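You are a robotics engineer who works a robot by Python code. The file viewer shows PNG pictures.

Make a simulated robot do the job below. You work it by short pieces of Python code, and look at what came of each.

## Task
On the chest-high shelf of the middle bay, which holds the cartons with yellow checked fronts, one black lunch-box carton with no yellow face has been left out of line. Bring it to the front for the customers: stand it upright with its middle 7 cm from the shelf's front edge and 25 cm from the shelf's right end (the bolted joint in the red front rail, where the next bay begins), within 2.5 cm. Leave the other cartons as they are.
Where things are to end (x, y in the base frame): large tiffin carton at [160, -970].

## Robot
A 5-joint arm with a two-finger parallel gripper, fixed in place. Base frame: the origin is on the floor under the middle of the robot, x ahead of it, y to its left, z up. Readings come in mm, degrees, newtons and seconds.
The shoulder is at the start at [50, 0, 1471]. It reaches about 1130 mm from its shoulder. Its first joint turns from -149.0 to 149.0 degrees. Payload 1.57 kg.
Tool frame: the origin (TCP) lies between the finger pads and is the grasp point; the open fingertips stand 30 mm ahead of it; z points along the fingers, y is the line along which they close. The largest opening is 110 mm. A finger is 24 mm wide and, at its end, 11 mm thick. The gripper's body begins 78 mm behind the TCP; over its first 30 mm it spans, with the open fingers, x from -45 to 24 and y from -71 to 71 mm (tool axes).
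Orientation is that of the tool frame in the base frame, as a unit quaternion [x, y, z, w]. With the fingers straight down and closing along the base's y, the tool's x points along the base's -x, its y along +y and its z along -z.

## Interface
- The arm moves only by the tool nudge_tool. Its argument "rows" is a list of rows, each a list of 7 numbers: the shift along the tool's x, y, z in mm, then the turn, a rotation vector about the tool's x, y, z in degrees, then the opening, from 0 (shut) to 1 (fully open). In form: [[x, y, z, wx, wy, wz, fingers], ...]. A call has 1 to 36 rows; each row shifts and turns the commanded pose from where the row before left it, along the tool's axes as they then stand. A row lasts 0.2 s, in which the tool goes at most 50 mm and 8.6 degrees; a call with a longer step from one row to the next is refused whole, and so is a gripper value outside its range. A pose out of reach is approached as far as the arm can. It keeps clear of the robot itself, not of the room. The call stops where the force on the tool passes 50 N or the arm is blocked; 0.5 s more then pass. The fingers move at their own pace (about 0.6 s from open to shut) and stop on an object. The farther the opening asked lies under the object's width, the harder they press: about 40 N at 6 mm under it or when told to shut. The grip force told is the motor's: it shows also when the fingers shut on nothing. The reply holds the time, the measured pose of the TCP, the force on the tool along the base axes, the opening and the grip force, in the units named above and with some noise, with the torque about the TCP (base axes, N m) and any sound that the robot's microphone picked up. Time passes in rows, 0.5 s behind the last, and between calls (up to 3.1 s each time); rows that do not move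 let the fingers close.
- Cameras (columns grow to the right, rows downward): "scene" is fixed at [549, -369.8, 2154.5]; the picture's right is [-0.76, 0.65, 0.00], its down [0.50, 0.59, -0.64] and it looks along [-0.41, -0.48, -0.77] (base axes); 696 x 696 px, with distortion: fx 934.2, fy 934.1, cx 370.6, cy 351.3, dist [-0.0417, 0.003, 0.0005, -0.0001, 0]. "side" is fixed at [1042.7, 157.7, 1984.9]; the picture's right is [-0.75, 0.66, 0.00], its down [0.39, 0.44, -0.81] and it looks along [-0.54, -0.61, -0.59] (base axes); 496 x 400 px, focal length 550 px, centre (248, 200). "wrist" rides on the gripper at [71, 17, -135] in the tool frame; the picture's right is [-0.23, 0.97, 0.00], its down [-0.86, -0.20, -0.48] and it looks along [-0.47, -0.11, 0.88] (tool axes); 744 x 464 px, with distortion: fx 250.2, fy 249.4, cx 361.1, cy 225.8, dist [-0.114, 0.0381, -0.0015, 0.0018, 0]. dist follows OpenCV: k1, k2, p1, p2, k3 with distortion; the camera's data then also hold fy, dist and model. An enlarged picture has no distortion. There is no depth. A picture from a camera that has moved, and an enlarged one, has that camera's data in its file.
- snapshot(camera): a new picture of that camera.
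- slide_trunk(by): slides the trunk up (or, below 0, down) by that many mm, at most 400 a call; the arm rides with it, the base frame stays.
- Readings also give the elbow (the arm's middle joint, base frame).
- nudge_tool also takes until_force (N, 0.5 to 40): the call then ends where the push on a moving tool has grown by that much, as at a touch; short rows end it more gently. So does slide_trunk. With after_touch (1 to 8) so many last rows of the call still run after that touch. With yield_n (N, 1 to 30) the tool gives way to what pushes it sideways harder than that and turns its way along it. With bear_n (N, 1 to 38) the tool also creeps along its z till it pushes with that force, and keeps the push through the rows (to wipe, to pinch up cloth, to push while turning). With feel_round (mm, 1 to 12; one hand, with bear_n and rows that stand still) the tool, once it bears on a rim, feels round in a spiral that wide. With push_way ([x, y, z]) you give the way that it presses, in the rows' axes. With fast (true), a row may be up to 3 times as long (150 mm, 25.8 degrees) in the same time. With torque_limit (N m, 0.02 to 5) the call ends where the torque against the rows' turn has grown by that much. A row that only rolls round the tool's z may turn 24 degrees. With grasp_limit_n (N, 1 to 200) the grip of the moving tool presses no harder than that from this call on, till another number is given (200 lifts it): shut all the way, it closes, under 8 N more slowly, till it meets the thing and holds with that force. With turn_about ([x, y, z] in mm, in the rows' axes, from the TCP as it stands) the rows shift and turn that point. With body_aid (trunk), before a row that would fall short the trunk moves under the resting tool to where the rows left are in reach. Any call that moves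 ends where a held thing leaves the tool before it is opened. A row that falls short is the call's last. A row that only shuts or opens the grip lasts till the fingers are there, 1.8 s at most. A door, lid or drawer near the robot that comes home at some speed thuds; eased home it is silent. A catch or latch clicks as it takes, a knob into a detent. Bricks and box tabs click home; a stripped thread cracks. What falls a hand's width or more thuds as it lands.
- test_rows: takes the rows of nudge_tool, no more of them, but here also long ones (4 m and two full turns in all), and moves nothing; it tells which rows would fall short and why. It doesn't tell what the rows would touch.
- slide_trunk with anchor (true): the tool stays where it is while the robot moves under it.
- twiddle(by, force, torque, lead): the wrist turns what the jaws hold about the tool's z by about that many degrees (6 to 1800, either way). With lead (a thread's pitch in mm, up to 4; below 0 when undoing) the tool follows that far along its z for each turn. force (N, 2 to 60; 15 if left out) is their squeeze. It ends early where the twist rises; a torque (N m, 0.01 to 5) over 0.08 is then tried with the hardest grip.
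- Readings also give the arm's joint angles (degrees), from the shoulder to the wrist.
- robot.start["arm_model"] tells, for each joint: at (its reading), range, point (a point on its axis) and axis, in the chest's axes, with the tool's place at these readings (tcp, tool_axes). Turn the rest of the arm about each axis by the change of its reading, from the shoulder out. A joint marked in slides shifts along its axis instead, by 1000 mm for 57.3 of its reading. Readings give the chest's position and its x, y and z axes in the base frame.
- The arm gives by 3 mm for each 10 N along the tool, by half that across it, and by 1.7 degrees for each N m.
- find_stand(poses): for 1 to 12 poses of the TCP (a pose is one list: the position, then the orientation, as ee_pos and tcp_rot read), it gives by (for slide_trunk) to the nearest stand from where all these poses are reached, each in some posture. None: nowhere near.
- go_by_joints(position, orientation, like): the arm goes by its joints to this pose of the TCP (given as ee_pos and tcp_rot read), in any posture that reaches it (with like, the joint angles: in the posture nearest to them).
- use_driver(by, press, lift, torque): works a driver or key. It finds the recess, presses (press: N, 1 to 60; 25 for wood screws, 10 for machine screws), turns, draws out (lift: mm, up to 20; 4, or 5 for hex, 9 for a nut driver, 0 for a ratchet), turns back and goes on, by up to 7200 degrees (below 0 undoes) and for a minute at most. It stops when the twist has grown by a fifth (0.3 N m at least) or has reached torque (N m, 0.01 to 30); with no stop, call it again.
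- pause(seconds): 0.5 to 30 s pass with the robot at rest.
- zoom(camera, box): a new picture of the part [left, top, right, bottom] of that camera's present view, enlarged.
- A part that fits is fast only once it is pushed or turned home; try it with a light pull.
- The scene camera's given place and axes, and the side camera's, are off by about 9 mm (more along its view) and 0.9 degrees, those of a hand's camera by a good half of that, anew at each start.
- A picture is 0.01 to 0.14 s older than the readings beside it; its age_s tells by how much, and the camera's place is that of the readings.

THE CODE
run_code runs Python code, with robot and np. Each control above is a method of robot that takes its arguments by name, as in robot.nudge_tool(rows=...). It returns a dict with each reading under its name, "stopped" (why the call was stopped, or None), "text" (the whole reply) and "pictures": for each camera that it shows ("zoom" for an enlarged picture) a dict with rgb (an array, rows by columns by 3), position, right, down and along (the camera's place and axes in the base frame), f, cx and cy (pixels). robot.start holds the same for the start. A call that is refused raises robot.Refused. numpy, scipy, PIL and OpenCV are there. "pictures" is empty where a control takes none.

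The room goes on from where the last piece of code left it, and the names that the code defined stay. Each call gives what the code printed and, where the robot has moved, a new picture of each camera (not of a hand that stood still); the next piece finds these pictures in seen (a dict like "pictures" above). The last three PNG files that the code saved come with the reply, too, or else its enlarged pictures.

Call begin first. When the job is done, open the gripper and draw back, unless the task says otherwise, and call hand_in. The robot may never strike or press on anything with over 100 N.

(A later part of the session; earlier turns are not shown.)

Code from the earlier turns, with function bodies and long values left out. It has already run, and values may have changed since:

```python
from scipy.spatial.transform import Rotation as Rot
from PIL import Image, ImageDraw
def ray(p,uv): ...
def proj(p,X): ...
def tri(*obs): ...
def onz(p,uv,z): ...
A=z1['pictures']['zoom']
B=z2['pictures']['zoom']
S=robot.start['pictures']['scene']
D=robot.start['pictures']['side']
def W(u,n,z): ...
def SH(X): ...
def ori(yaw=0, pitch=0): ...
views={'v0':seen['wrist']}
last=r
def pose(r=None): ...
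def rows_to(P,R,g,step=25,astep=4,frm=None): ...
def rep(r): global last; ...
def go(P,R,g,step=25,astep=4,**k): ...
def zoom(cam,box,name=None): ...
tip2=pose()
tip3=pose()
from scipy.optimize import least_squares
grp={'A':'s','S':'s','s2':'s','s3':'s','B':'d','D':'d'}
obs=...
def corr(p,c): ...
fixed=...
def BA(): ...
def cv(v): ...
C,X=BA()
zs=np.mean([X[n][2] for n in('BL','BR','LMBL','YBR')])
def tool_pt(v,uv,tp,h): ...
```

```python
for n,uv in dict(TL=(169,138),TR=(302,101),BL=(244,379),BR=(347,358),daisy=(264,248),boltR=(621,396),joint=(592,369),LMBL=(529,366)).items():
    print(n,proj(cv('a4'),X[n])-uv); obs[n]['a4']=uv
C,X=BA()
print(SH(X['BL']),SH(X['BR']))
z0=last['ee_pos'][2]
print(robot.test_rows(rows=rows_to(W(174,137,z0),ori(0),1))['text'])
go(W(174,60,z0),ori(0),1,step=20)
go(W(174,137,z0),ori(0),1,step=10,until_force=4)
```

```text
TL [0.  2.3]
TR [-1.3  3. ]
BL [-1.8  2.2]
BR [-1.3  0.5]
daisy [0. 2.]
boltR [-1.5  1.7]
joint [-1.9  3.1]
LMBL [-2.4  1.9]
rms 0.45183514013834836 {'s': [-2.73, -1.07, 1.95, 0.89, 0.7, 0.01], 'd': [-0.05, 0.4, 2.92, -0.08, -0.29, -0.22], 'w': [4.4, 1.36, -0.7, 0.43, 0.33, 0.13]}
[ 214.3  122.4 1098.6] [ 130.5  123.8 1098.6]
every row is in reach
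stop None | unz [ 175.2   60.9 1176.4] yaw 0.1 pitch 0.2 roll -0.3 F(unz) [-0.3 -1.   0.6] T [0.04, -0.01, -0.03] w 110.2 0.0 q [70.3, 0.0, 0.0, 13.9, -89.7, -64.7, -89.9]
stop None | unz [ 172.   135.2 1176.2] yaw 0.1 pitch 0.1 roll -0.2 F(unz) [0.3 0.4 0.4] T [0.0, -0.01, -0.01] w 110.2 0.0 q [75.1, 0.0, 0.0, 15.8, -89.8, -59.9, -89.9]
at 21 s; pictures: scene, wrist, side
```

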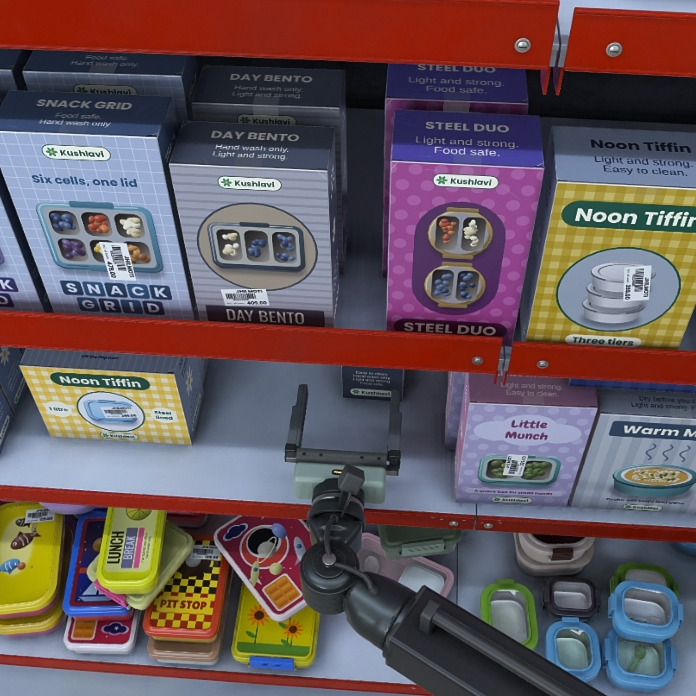

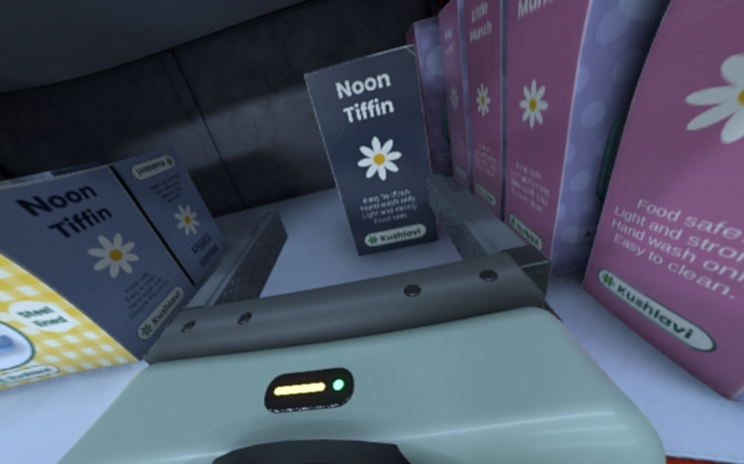

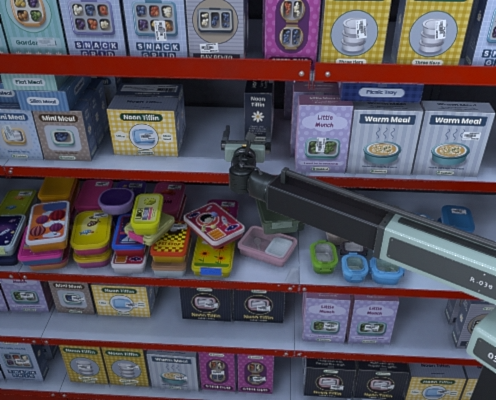

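```python
print(last['text'])
rep(robot.pause(seconds=2))
zoom('wrist',[270,20,570,280],'b1')
grp['sb1']='s';zoom('scene',[280,330,480,500],'sb1')
grp['db1']='d';zoom('side',[200,60,340,180],'db1')
```

```text
time: 20.6
ee_pos: [86.0, -937.2, 1176.2]
tcp_rot: [-0.27, 0.654, -0.272, -0.652]
contact_force: [-0.1, -0.5, 0.4]
ft_torque: [0.0, -0.01, -0.01]
gripper_width: 110.2
grip_force: 0.0
joint angles: [75.1, 0.0, 0.0, 15.8, -89.8, -59.9, -89.9]
elbow: [227.2, -672.8, 1173.8]
joints allow a turn about the tool's z of: [260.0, -80.0]
trunk travel left (down, up): [-671.0, 299.0]
chest position: [-0.7, 0.0, 1177.3]
chest axes: [[1.0, 0.0, 0.0001], [0.0, 1.0, 0.0001], [-0.0001, -0.0001, 1.0]]
stop None | unz [ 172.   135.2 1176.2] yaw 0.0 pitch 0.2 roll -0.2 F(unz) [-0.4  0.9 -0.3] T [0.02, -0.01, 0.0] w 110.2 0.1 q [75.1, 0.0, 0.0, 15.8, -89.8, -59.9, -89.9]
at 23 s; pictures: scene, wrist, side, 033_zoom.png, 034_zoom.png, 035_zoom.png
```

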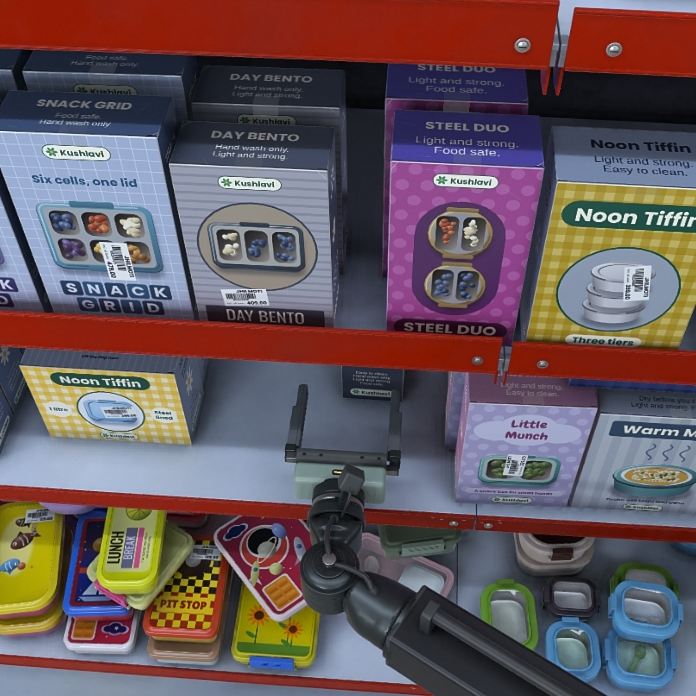

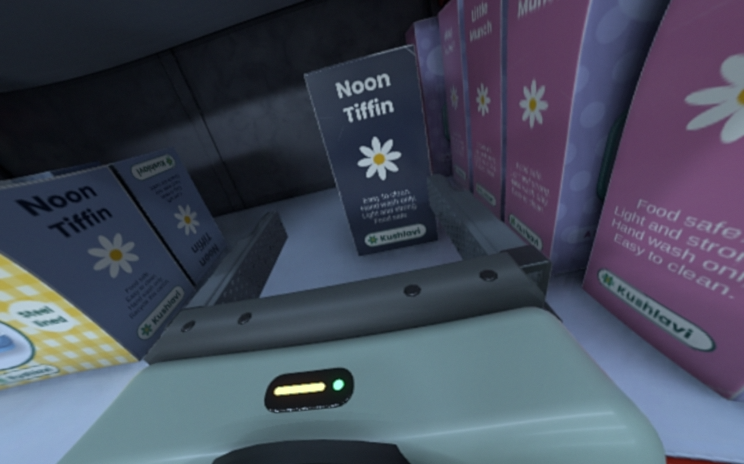

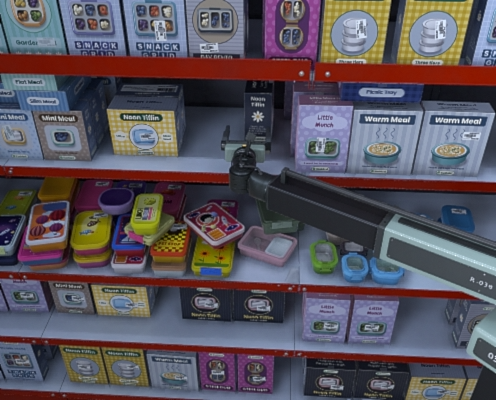

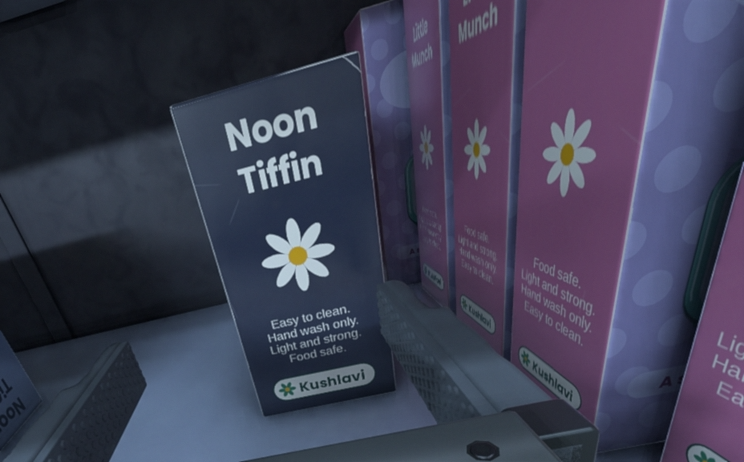

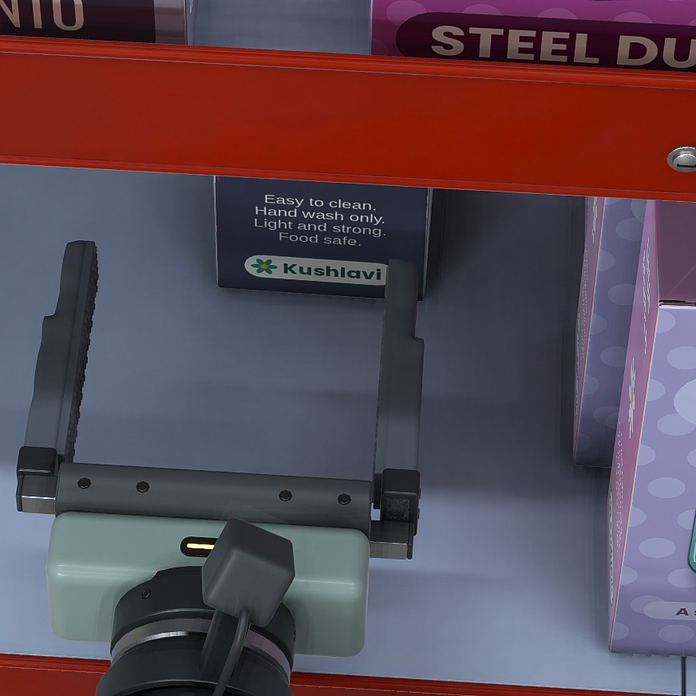

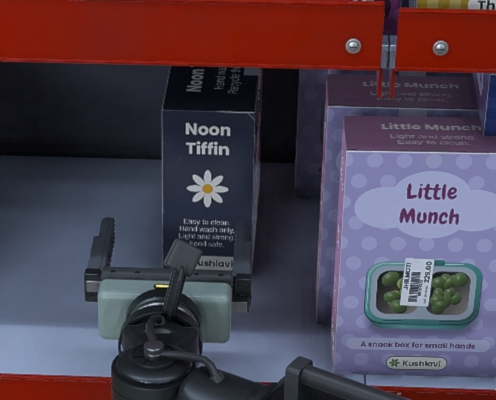

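```python
obs['TL2']={'b1':(171,106),'db1':(162,110)}
obs['TR2']={'b1':(358,53),'db1':(254,112)}
obs['BL2']={'b1':(263,416),'sb1':(219,287)}
obs['BR2']={'b1':(396,390),'sb1':(423,298)}
obs['daisy2']={'b1':(298,255),'db1':(207,188)}
obs['LM2']={'b1':(598,452),'sb1':(574,462)}
obs['LMBL']['sb1']=(610,652)
tp=pose()
fixed+=[('sb1',(81,241),tp[0]+tp[1].apply([7,-60.5,30])),('sb1',(403,260),tp[0]+tp[1].apply([7,60.5,30]))]
C,X=BA()
zs=np.mean([X[n][2] for n in('BL','BR','LMBL','YBR')]);print(zs)
for n in X: print(n,SH(X[n]))
for uv in [(510,362),(450,312),(420,283)]: print(SH(onz(cv('b1'),uv,zs)))
for v,uv,Xi in fixed: print(v,proj(cv(v),Xi)-uv)
```

```text
rms 0.4863772701439241 {'s': [-3.21, -4.78, 9.02, 0.6, 0.76, 0.09], 'd': [-0.85, -0.04, 7.9, -0.17, -0.25, -0.13], 'w': [4.44, 1.92, 1.9, 0.19, 0.5, 0.18]}
1095.7887567928701
TL [ 214.6  124.  1266.8]
TR [ 131.   123.9 1267.1]
BL [ 213.6  122.3 1095.7]
BR [ 130.   123.3 1095.9]
bTL [ 213.5  303.4 1266. ]
bTR [ 130.1  304.2 1266. ]
daisy [ 172.8  122.9 1189.9]
boltL [  26.    35.8 1073.9]
boltR [ -18.6   35.2 1075.4]
joint [  -1.3   37.5 1096.2]
LMBL [  26.1   54.5 1096.7]
LMTL [  27.4   55.1 1310.8]
YBR [ 385.4  118.6 1094.9]
TL2 [ 187.8  216.6 1267.2]
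TR2 [ 104.4  217.4 1267.2]
BL2 [ 186.8  214.1 1096.4]
BR2 [ 103.3  215.8 1094.8]
daisy2 [ 145.9  217.  1189.7]
LM2 [  40.9  134.9 1100.6]
[  32.9  219.5 1095.8]
[  35.1  304.5 1095.8]
[  33.5  379.5 1095.8]
s2 [ 0.9 -0.2]
s2 [-3.9  1.3]
s3 [2.  1.1]
s3 [1.7 0.6]
sb1 [2.8 1.9]
sb1 [0.5 2.8]
at 23 s; pictures: none, as the robot has not moved
```

```python
print(robot.test_rows(rows=rows_to(W(146,230,z0),ori(0),1))['text'])
go(W(146,150,z0),ori(0),1,step=10)
p=robot.snapshot(camera='wrist')['pictures']['wrist'];views['t']=p
print('daisy should be at',proj(cv('t'),X['daisy2']))
Image.fromarray(p['rgb']).save('pre.png')
go(W(146,230,z0),ori(0),1,step=10,until_force=3)
```

```text
every row is in reach
stop None | unz [ 145.2  148.8 1176.9] yaw 0.0 pitch 0.0 roll 0.3 F(unz) [-0.4 -0.3  0.1] T [-0.01, 0.0, -0.01] w 110.2 0.2 q [77.0, 0.0, 0.0, 14.9, -89.9, -58.0, -90.3]
daisy should be at [350.2 171.5]
stop None | unz [ 146.9  230.8 1178.3] yaw -0.0 pitch -0.2 roll 0.2 F(unz) [-0.1 -0.1 -0.1] T [0.01, -0.02, 0.02] w 110.2 0.1 q [81.7, 0.0, 0.0, 17.6, -90.3, -53.3, -90.1]
at 28 s; pictures: scene, wrist, side, pre.png
```

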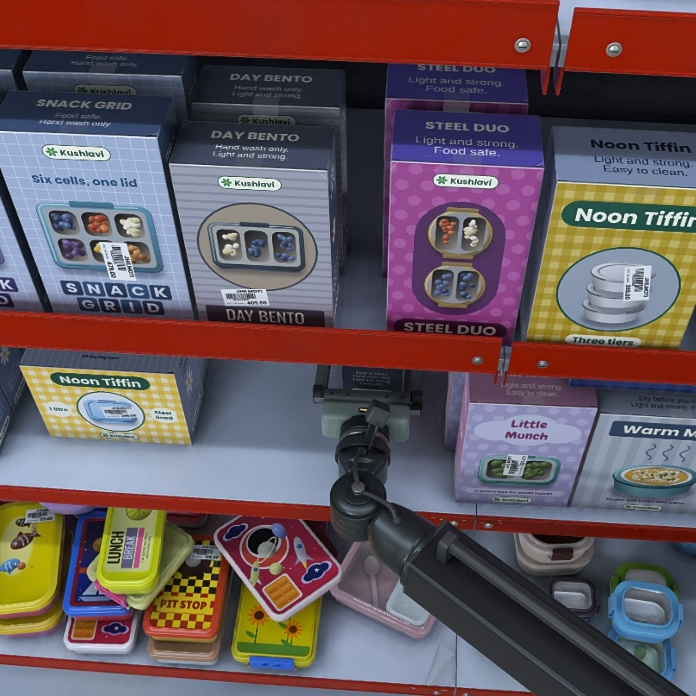

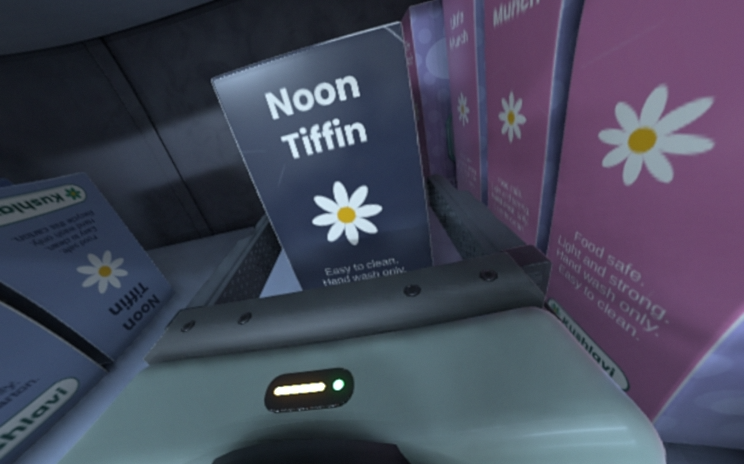

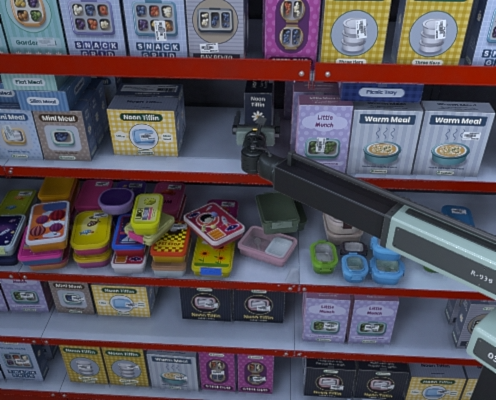

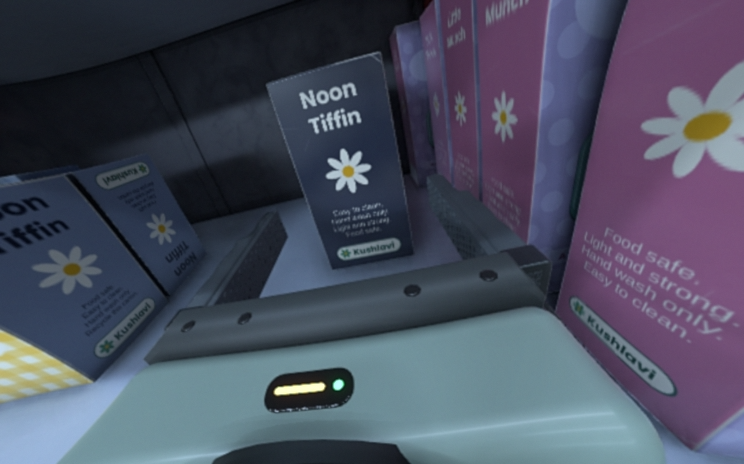

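```python
views['t']=seen['wrist'];print(proj(cv('t'),X['daisy2']))
rep(robot.nudge_tool(rows=[[0,0,0,0,0,0,0]]*3,grasp_limit_n=25))
rep(robot.pause(seconds=1))
views['g0']=robot.snapshot(camera='wrist')['pictures']['wrist']
Image.fromarray(views['g0']['rgb']).save('g0.png')
tpg=pose()
rep(robot.slide_trunk(by=10))
rep(robot.pause(seconds=1))
print(last['text'])
```

```text
[349.  212.2]
stop None | unz [ 147.8  230.5 1178.3] yaw -0.7 pitch -0.2 roll -0.0 F(unz) [-0.9  0.2  0.4] T [0.0, 0.03, -0.21] w 83.3 22.3 q [81.6, 0.0, 0.0, 17.8, -90.2, -54.2, -89.9]
stop None | unz [ 147.9  230.5 1178.3] yaw -0.7 pitch -0.1 roll -0.0 F(unz) [-1.3  1.3 -0.4] T [0.03, -0.06, -0.16] w 83.3 22.6 q [81.6, 0.0, 0.0, 17.8, -90.2, -54.2, -89.9]
stop None | unz [ 147.1  231.4 1186. ] yaw -0.2 pitch -0.2 roll -0.2 F(unz) [ 0.6  0.8 -5.1] T [0.21, -0.26, 0.0] w 83.2 24.6 q [81.7, 0.0, 0.0, 17.7, -90.3, -53.6, -89.6]
stop None | unz [ 147.1  231.5 1186.2] yaw -0.3 pitch -0.2 roll -0.3 F(unz) [ 0.1  0.4 -4.3] T [0.25, -0.23, 0.0] w 83.2 24.5 q [81.7, 0.0, 0.0, 17.7, -90.2, -53.6, -89.6]
time: 32.7
ee_pos: [0.3, -987.7, 1186.2]
tcp_rot: [0.267, -0.653, 0.271, 0.654]
contact_force: [-0.2, -0.4, -4.3]
mean force: [0.07, -0.07, -4.78]
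ft_torque: [0.25, -0.23, 0.0]
gripper_width: 83.2
grip_force: 24.5
joint angles: [81.7, 0.0, 0.0, 17.7, -90.2, -53.6, -89.6]
elbow: [155.0, -722.1, 1186.3]
trunk travel left (down, up): [-681.0, 289.0]
chest position: [0.1, -0.1, 1185.1]
chest axes: [[1.0, 0.0, 0.0001], [0.0, 1.0, 0.0005], [-0.0001, -0.0005, 1.0]]
at 33 s; pictures: scene, wrist, side, g0.png
```

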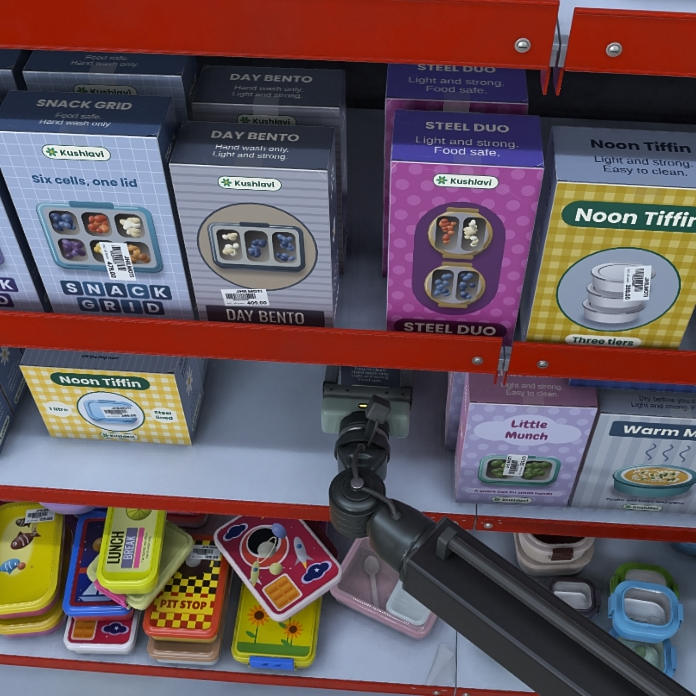

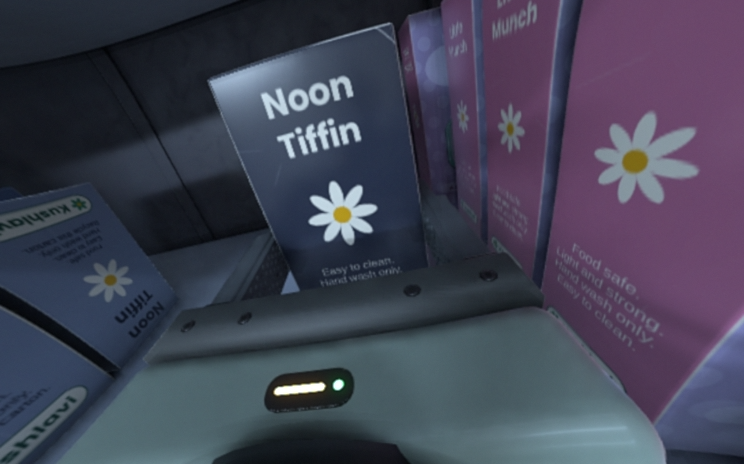

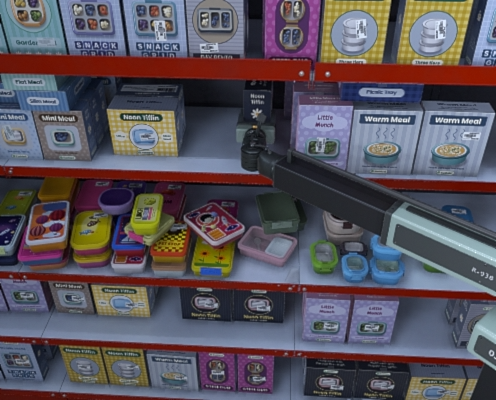

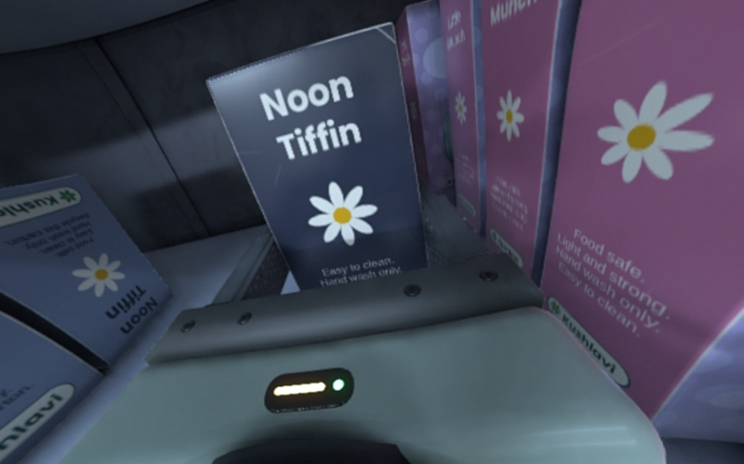

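```python
def dirs(yaw):
    a=np.radians(yaw);return np.array([np.sin(a),np.cos(a)]),np.array([-np.cos(a),np.sin(a)])
def outline(pts,k=12):
    pts=np.array(pts,float);return np.vstack([np.linspace(a,b,k) for a,b in zip(pts,np.roll(pts,-1,0))])
sh=SH([50,0,0])[:2]
def dobs(P):
    d=lambda du,dn:np.hypot(np.maximum(du,0),np.maximum(dn,0))
    lm=np.minimum(d(P[:,0]-27,53-P[:,1]),d(P[:,0]-41,134-P[:,1]));ye=d(385-P[:,0],116-P[:,1])
    return lm,ye
def clear(t,yaw,held=True):
    d,y=dirs(yaw);t=np.array(t,float)
    f=lambda L:np.array([t+a*y+b*d for a,b in outline(L)])
    G=np.vstack([f([(-70,30),(70,30),(75,-100),(-75,-100)]),f([(-63,-100),(63,-100),(63,-133),(-63,-133)]),f([(-42,-133),(42,-133),(42,-238),(-42,-238)])])
    w=t-238*d;arm=np.linspace(w,sh,60)
    lm=min(dobs(G)[0].min(),dobs(arm)[0].min()-52)
    ye=dobs(f([(-42,-14),(42,-14),(42,166),(-42,166)]))[1].min() if held else np.nan
    return round(lm),round(ye) if held else None,round(np.linalg.norm(w-sh))
for c,yaw in [((270,72),65),((270,72),68),((275,72),70),((280,72),70),((280,72),72)]:
    d,y=dirs(yaw);t=np.array(c)-76*d;print(c,yaw,t,clear(t,yaw))
def simpush(c,yaw,r,pd,cc):
    c=np.array(c,float);pd=np.array([np.sin(np.radians(pd)),np.cos(np.radians(pd))]);s=0
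    while yaw<90 and s<200:
        d,y=dirs(yaw);x,yy=-r*d-42*y
        M=np.array([[cc*cc+x*x,x*yy],[x*yy,cc*cc+yy*yy]])/(cc*cc+x*x+yy*yy)
        v=M@pd*.5;w=(x*v[1]-yy*v[0])/cc**2;c+=v;yaw-=np.degrees(w);s+=.5
    return c,s
for cc in(55,99):
    for pd in(0,-15,-30): print(cc,pd,simpush((275,72),68,78,pd,cc))
```

```text
(270, 72) 65 [201.1  39.9] (30, 33, 668)
(270, 72) 68 [199.5  43.5] (26, 33, 673)
(275, 72) 70 [203.6  46. ] (25, 28, 681)
(280, 72) 70 [208.6  46. ] (27, 24, 685)
(280, 72) 72 [207.7  48.5] (18, 24, 689)
55 0 (array([296.5, 107.8]), 62.0)
55 -15 (array([283. ,  96.4]), 52.5)
55 -30 (array([272.4,  87.6]), 48.5)
99 0 (array([296.5, 146.3]), 100.5)
99 -15 (array([274.5, 127.9]), 85.0)
99 -30 (array([257.3, 113.7]), 78.5)
at 33 s; pictures: none, as the robot has not moved
```

```python
def tcp_for(c,yaw): return np.array(c,float)-76*dirs(yaw)[0]
path=[((147,307),0),((175,130),0),((235,70),45),((268,72),67)]
for (c0,a0),(c1,a1) in zip(path,path[1:]):
    t0,t1=tcp_for(c0,a0),tcp_for(c1,a1)
    print([clear(t0+(t1-t0)*s,a0+(a1-a0)*s) for s in np.linspace(0,1,5)])
rep(robot.slide_trunk(by=6))
z1_=last['ee_pos'][2]
t=tcp_for(*path[1]);go(W(*t,z1_),ori(0),0,step=12,until_force=6)
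if not last['stopped']:
    t=tcp_for(*path[2]);go(W(*t,z1_),ori(45),0,step=10,astep=2.5)
```

```text
[(31, 196, 828), (40, 189, 808), (49, 182, 790), (57, 175, 774), (77, 168, 761)]
[(77, 168, 761), (77, 135, 718), (74, 105, 682), (69, 78, 653), (61, 58, 634)]
[(61, 58, 634), (49, 49, 639), (42, 45, 646), (32, 40, 656), (24, 35, 670)]
stop None | unz [ 146.9  230.1 1190.7] yaw -0.4 pitch -0.4 roll -0.3 F(unz) [-0.   0.6 -5.9] T [0.25, -0.22, -0.03] w 83.2 24.8 q [81.7, 0.0, 0.0, 17.7, -90.4, -53.6, -89.5]
stop None | unz [ 174.4   54.6 1188.9] yaw 0.1 pitch 0.1 roll 0.1 F(unz) [ 0.5 -0.5 -5. ] T [0.24, -0.25, 0.0] w 83.2 24.9 q [69.8, 0.0, 0.0, 13.7, -90.0, -65.0, -90.2]
stop None | unz [ 181.1   16.9 1191.8] yaw 44.9 pitch -0.4 roll 0.1 F(unz) [-0.4  0.3 -4.2] T [0.33, 0.01, -0.05] w 83.2 24.7 q [78.5, 0.0, 0.0, 6.6, -92.3, -11.5, -87.8]
at 45 s; pictures: scene, wrist, side
```

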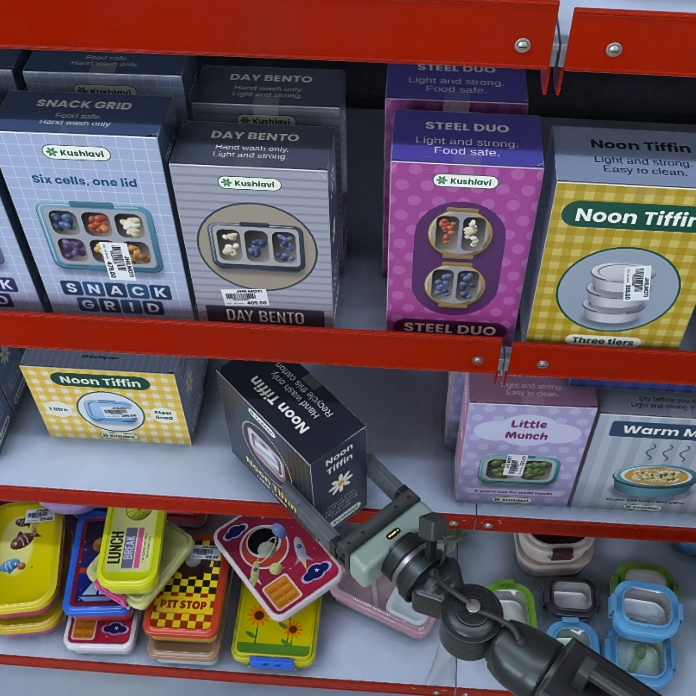

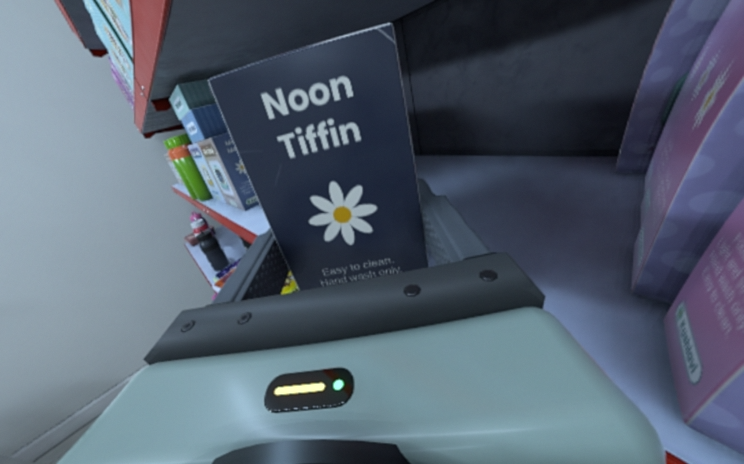

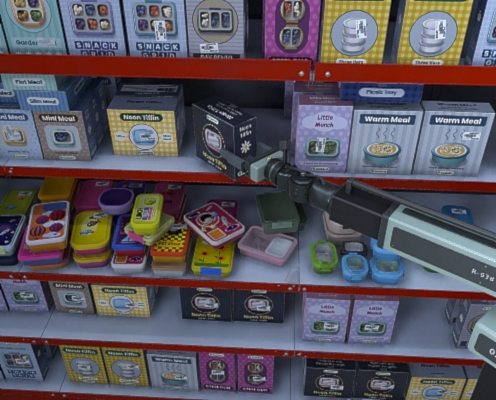

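```python
t=tcp_for(*path[3])
rows=rows_to(W(*t,1190.5),ori(67),0,step=6,astep=2.2)
print(len(rows),robot.test_rows(rows=rows)['text'])
print(last['text'])
```

```text
11 would fall short: row 5 (row 5: the arm can't take that pose from this posture; short by 4.0 mm and 2.0 degrees; no clear posture reaches the last pose from here; with body_aid the robot looks for a place from which the rows are in reach)
time: 45.4
ee_pos: [176.1, -860.0, 1191.8]
tcp_rot: [0.498, -0.498, 0.501, 0.502]
contact_force: [-0.5, 0.1, -4.2]
ft_torque: [0.33, 0.01, -0.05]
gripper_width: 83.2
grip_force: 24.7
joint angles: [78.5, 0.0, 0.0, 6.6, -92.3, -11.5, -87.8]
elbow: [159.4, -521.8, 1191.3]
joints allow a turn about the tool's z of: [0.0, 0.0]
trunk travel left (down, up): [-687.0, 283.0]
chest position: [0.5, -0.8, 1190.7]
chest axes: [[1.0, 0.0, 0.0], [0.0, 1.0, 0.0004], [0.0, -0.0004, 1.0]]
at 45 s; pictures: scene, wrist, side
```

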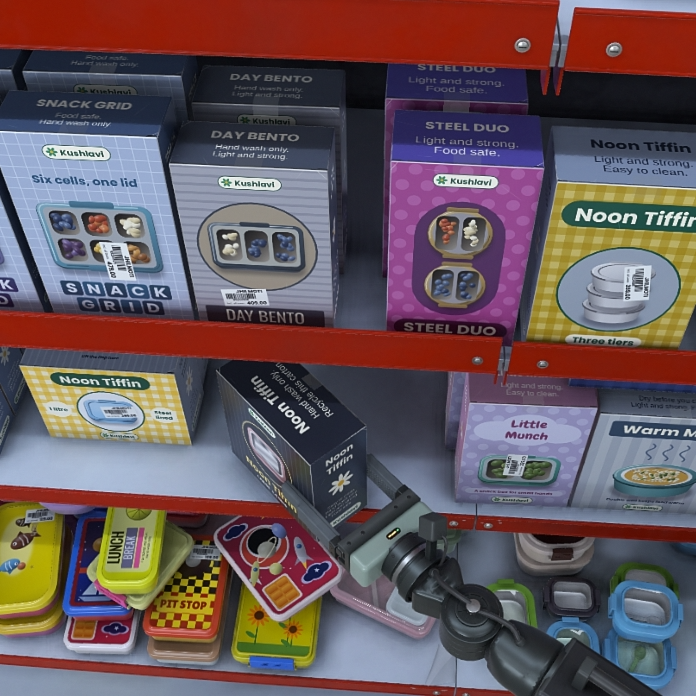

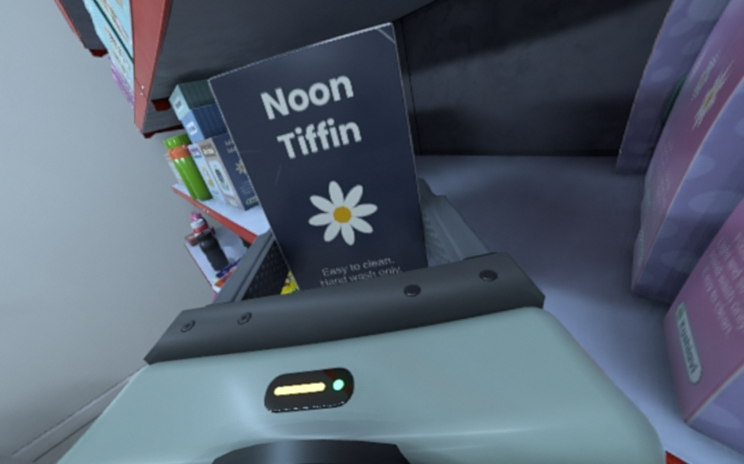

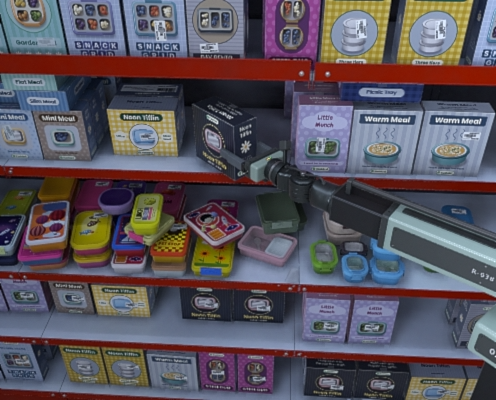

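```python
p0,R0=pose()
for zt,pt in [(1190.5,0),(1191.8,-0.4),(1191.5,0),(1189.5,0),(1189.5,0.4),(1188,0.8)]:
    for ast in (2.2,4,6,8):
        rows=rows_to(W(*t,zt),ori(67,pt),0,step=30,astep=ast)
        print(zt,pt,ast,len(rows),robot.test_rows(rows=rows)['text'][:170])
```

```text
1190.5 0 2.2 11 would fall short: row 5 (row 5: the arm can't take that pose from this posture; short by 4.0 mm and 2.0 degrees; no clear posture reaches the last pose from here; with bo
1190.5 0 4 6 every row is in reach
1190.5 0 6 4 every row is in reach
1190.5 0 8 3 every row is in reach
1191.8 -0.4 2.2 11 would fall short: row 4 (row 4: the arm can't take that pose from this posture; short by 4.0 mm and 2.0 degrees; no clear posture reaches the last pose from here; with bo
1191.8 -0.4 4 6 every row is in reach
1191.8 -0.4 6 4 would fall short: row 2 (row 2: the arm can't take that pose from this posture; short by 8.0 mm and 6.0 degrees; no clear posture reaches the last pose from here; it does
1191.8 -0.4 8 3 every row is in reach
1191.5 0 2.2 11 would fall short: row 4 (row 4: the arm can't take that pose from this posture; short by 4.0 mm and 2.0 degrees; no clear posture reaches the last pose from here; with bo
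1191.5 0 4 6 every row is in reach
1191.5 0 6 4 would fall short: row 2 (row 2: the arm can't take that pose from this posture; short by 8.0 mm and 6.0 degrees; no clear posture reaches the last pose from here; with bo
1191.5 0 8 3 would fall short: row 2 (row 2: the arm can't take that pose from this posture; short by 6.0 mm and 4.0 degrees; no clear posture reaches the last pose from here; with bo
1189.5 0 2.2 11 every row is in reach
1189.5 0 4 6 every row is in reach
1189.5 0 6 4 every row is in reach
1189.5 0 8 3 every row is in reach
1189.5 0.4 2.2 11 every row is in reach
1189.5 0.4 4 6 every row is in reach
1189.5 0.4 6 4 every row is in reach
1189.5 0.4 8 3 every row is in reach
1188 0.8 2.2 11 every row is in reach
1188 0.8 4 6 every row is in reach
1188 0.8 6 4 every row is in reach
1188 0.8 8 3 would fall short: row 2 (row 2: the arm can't take that pose from this posture; short by 5.0 mm and 4.0 degrees; no clear posture reaches the last pose from here; with bo
at 45 s; pictures: scene, wrist, side
```

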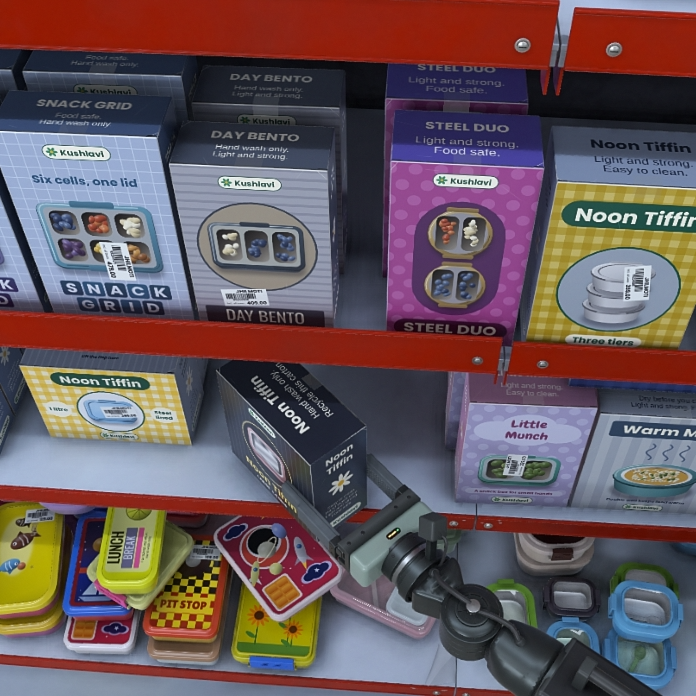

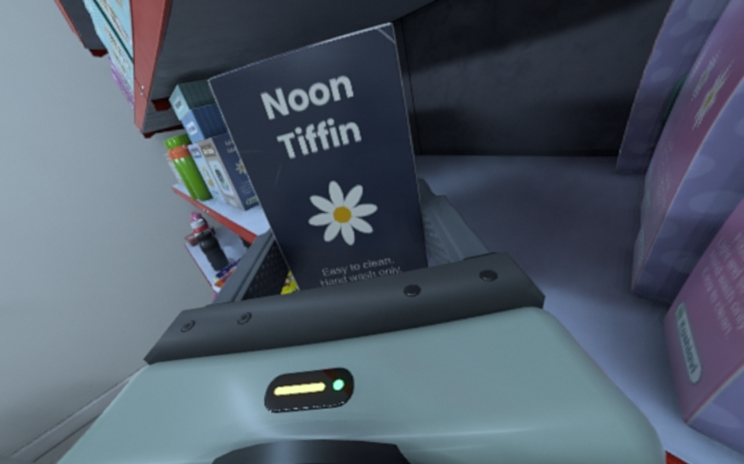

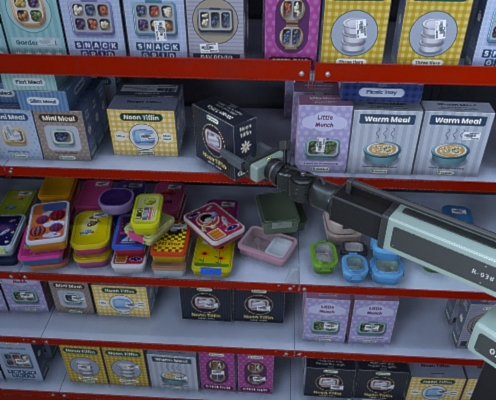

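```python
rows=rows_to(W(*t,1189.5),ori(67,0.3),0,step=30,astep=4)
tx=robot.test_rows(rows=rows)['text'];print(tx)
if tx.startswith('every'):
    rep(robot.nudge_tool(rows=rows))
```

```text
every row is in reach
stop None | unz [ 198.6   42.1 1188.7] yaw 67.0 pitch 0.3 roll -0.1 F(unz) [ 0.1  0.1 -5.5] T [0.33, 0.1, -0.01] w 83.2 24.8 q [87.2, 0.0, 0.0, 8.6, -91.0, 19.2, -89.0]
at 47 s; pictures: scene, wrist, side
```

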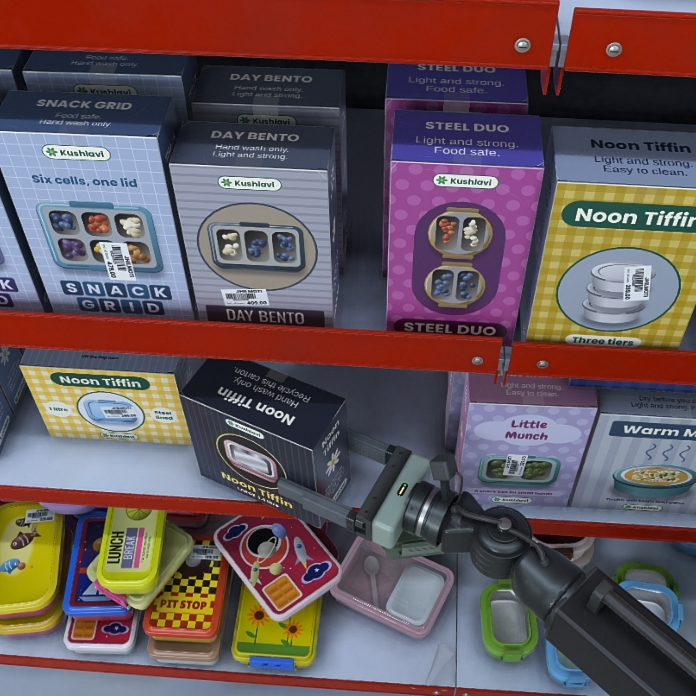

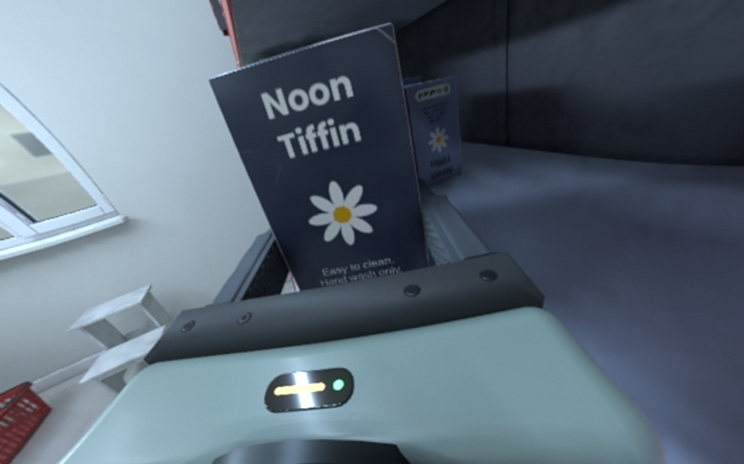

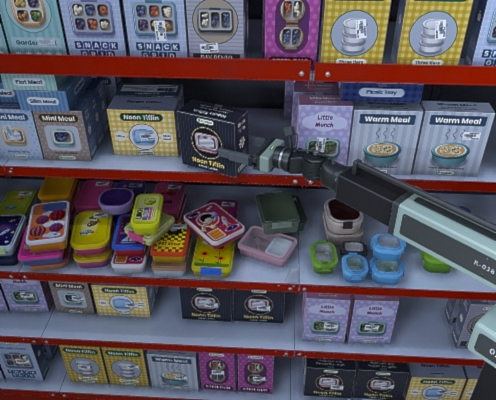

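```python
rep(robot.slide_trunk(by=-14,until_force=5))
r=robot.pause(seconds=1);rep(r);print(r.get('mean force'))
grp['sc1']='s';zoom('scene',[150,340,530,600],'sc1')
```

```text
stop the force on the tool changed by as much as was asked; the commanded pose is now the measured one | unz [ 197.4   41.2 1178.5] yaw 67.0 pitch -0.3 roll -0.2 F(unz) [-0.8 -0.6 -0.7] T [0.22, -0.04, 0.0] w 83.2 24.9 q [87.3, 0.0, 0.0, 8.5, -88.9, 19.3, -90.8]
stop None | unz [ 197.4   41.2 1178.5] yaw 67.1 pitch -0.3 roll -0.2 F(unz) [-0.2 -0.5 -2.4] T [0.22, -0.06, 0.0] w 83.2 24.5 q [87.3, 0.0, 0.0, 8.5, -88.9, 19.3, -90.8]
[0.24, 0.57, -2.04]
at 50 s; pictures: scene, wrist, side, 084_zoom.png
```

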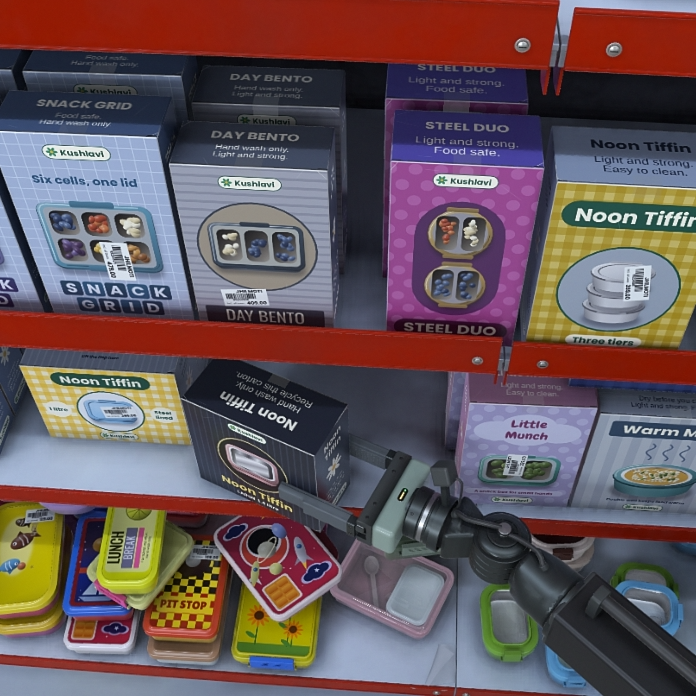

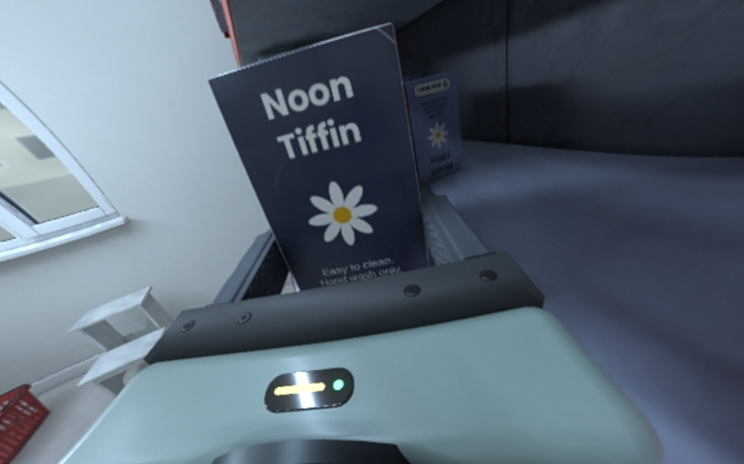

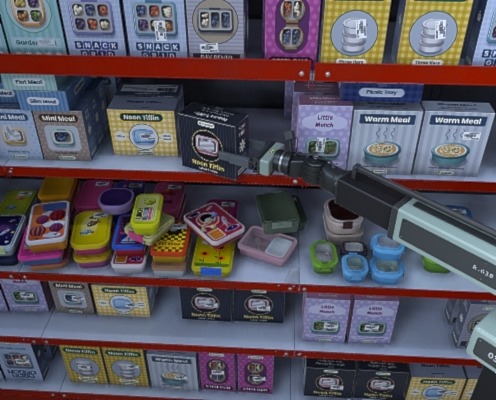

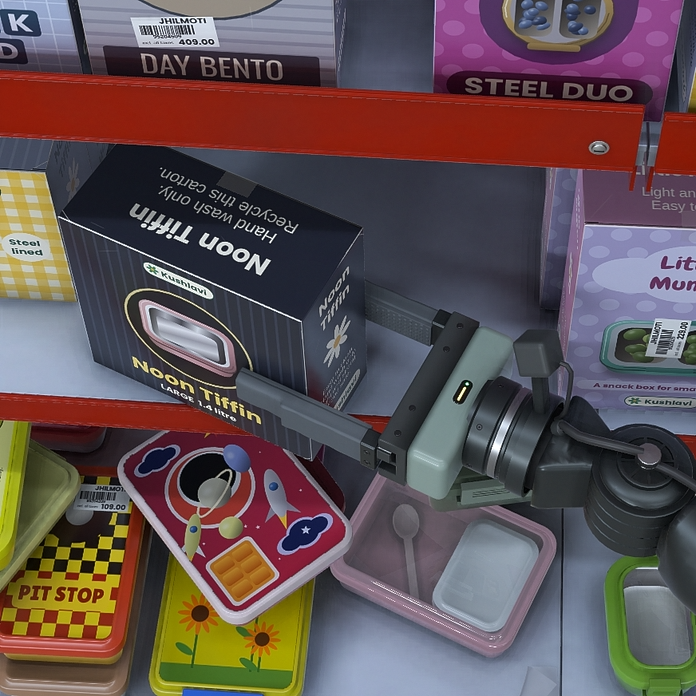

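```python
top=[SH(onz(cv('sc1'),uv,1267)) for uv in [(58,215),(303,322),(364,228),(119,143)]];print(np.array(top),np.mean(top,0))
t0=SH(pose()[0])[:2];d0,y0=dirs(67);cc=t0+76*d0
def fing(t,yaw):
    d,y=dirs(yaw);P=np.vstack([[np.array(t)+s*55*y+b*d for b in np.linspace(-78,30,40)] for s in(1,-1)])
    q=np.abs(np.c_[(P-cc)@d0,(P-cc)@y0])-[90,42]
    return round(float(np.min(np.linalg.norm(np.maximum(q,0),axis=1)+np.minimum(q.max(1),0))),1)
for back,yaw in [(54,67),(54,60),(54,57)]:
    tip=t0+30*d0-back*d0;t1=tip-30*dirs(yaw)[0]
    print(back,yaw,t1,[(clear(t0+(t1-t0)*s,67+(yaw-67)*s,False)[0],fing(t0+(t1-t0)*s,67+(yaw-67)*s)) for s in np.linspace(0,1,6)])
rep(robot.slide_trunk(by=-1.5))
rep(robot.nudge_tool(rows=[[0,0,0,0,0,0,g] for g in (0.76,0.8,0.85,0.9,1,1)]))
rep(robot.pause(seconds=1))
```

```text
[[ 364.4   70.  1267. ]
 [ 196.9   -0.6 1267. ]
 [ 165.4   74.6 1267. ]
 [ 335.7  133.2 1267. ]] [ 265.6   69.3 1267. ]
54 67 [147.6  20.1] [(24, 13.0), (17, 13.0), (14, 13.0), (14, 13.0), (9, 13.0), (3, 16.4)]
54 60 [149.3  16.8] [(24, 13.0), (20, 12.2), (22, 12.0), (19, 12.3), (16, 12.7), (18, 13.0)]
54 57 [150.1  15.5] [(24, 13.0), (21, 11.9), (25, 11.5), (21, 12.1), (21, 12.5), (25, 12.2)]
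stop None | unz [ 197.2   41.1 1178.3] yaw 67.1 pitch -0.6 roll -0.2 F(unz) [ 3.3  2.3 20.9] T [0.2, 0.11, 0.0] w 83.2 25.1 q [87.2, 0.0, 0.0, 8.6, -88.5, 19.3, -91.2]
stop None | unz [ 199.1   42.2 1176.8] yaw 67.0 pitch -0.5 roll -0.4 F(unz) [ 0.1  0.3 -0.3] T [0.0, 0.01, 0.02] w 109.9 0.0 q [87.2, 0.0, 0.0, 8.6, -88.3, 19.3, -91.1]
stop None | unz [ 199.2   42.2 1176.8] yaw 67.0 pitch -0.6 roll -0.5 F(unz) [ 0.8 -0.1  0. ] T [0.02, 0.03, 0.0] w 109.9 0.0 q [87.2, 0.0, 0.0, 8.6, -88.3, 19.3, -91.1]
at 54 s; pictures: scene, wrist, side
```

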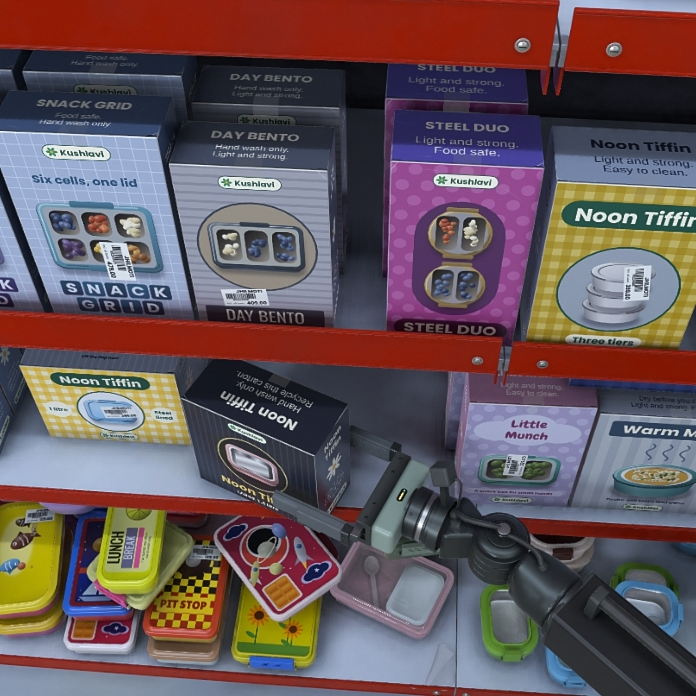

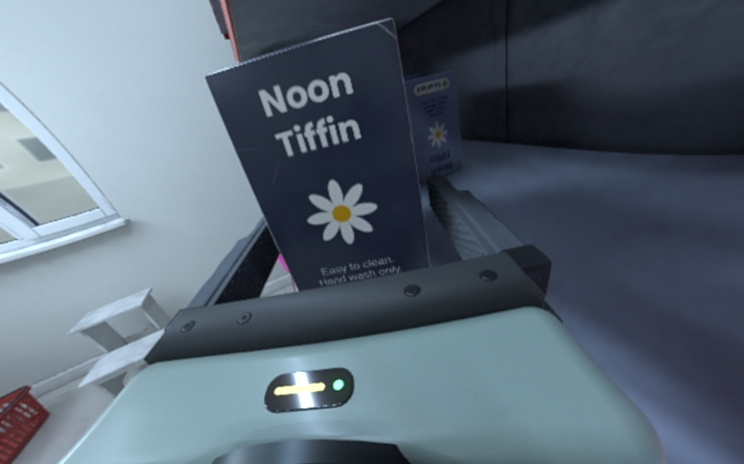

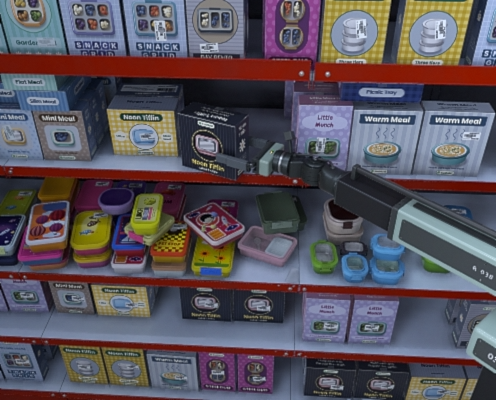

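```python
t0=SH(pose()[0])[:2];zc=last['chest position'][2]
tip=t0+30*d0-58*d0;t1=tip-30*dirs(56)[0]
tip2_=tip-22*d0-135*y0;t2=tip2_-30*dirs(25)[0]
print(t1,t2)
for a,b,ya,yb in[(t0,t1,67,56),(t1,t2,56,25)]:
    print([(clear(a+(b-a)*s,ya+(yb-ya)*s,False)[::2],fing(a+(b-a)*s,ya+(yb-ya)*s)) for s in np.linspace(0,1,7)])
ok=None
for dz in (0,-0.7,0.7,-1.4):
  for ast in (2,3,4):
    zt=zc+dz
    rows=rows_to(W(*t1,zt),ori(56),1,step=15,astep=ast)+rows_to(W(*t2,zt),ori(25),1,step=20,astep=4,frm=(W(*t1,zt),ori(56)))
    tx=robot.test_rows(rows=rows)['text'];print(dz,ast,len(rows),tx[:120])
    if ok is None and tx.startswith('every'): ok=rows
```

```text
[148.5  14.5] [ 193.2 -128.8]
[((26, 671), 12.8), ((22, 659), 12.1), ((25, 648), 11.6), ((24, 636), 11.8), ((21, 626), 12.3), ((24, 615), 12.1), ((26, 605), 11.9)]
[((26, 605), 11.9), ((56, 596), 30.3), ((84, 592), 38.4), ((109, 594), 46.5), ((131, 601), 54.6), ((149, 613), 67.9), ((170, 629), 87.7)]
0 2 14 every row is in reach
0 3 12 every row is in reach
0 4 12 every row is in reach
-0.7 2 14 every row is in reach
-0.7 3 12 every row is in reach
-0.7 4 12 every row is in reach
0.7 2 14 every row is in reach
0.7 3 12 every row is in reach
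0.7 4 12 every row is in reach
-1.4 2 14 every row is in reach
-1.4 3 12 every row is in reach
-1.4 4 12 every row is in reach
at 54 s; pictures: scene, wrist, side
```

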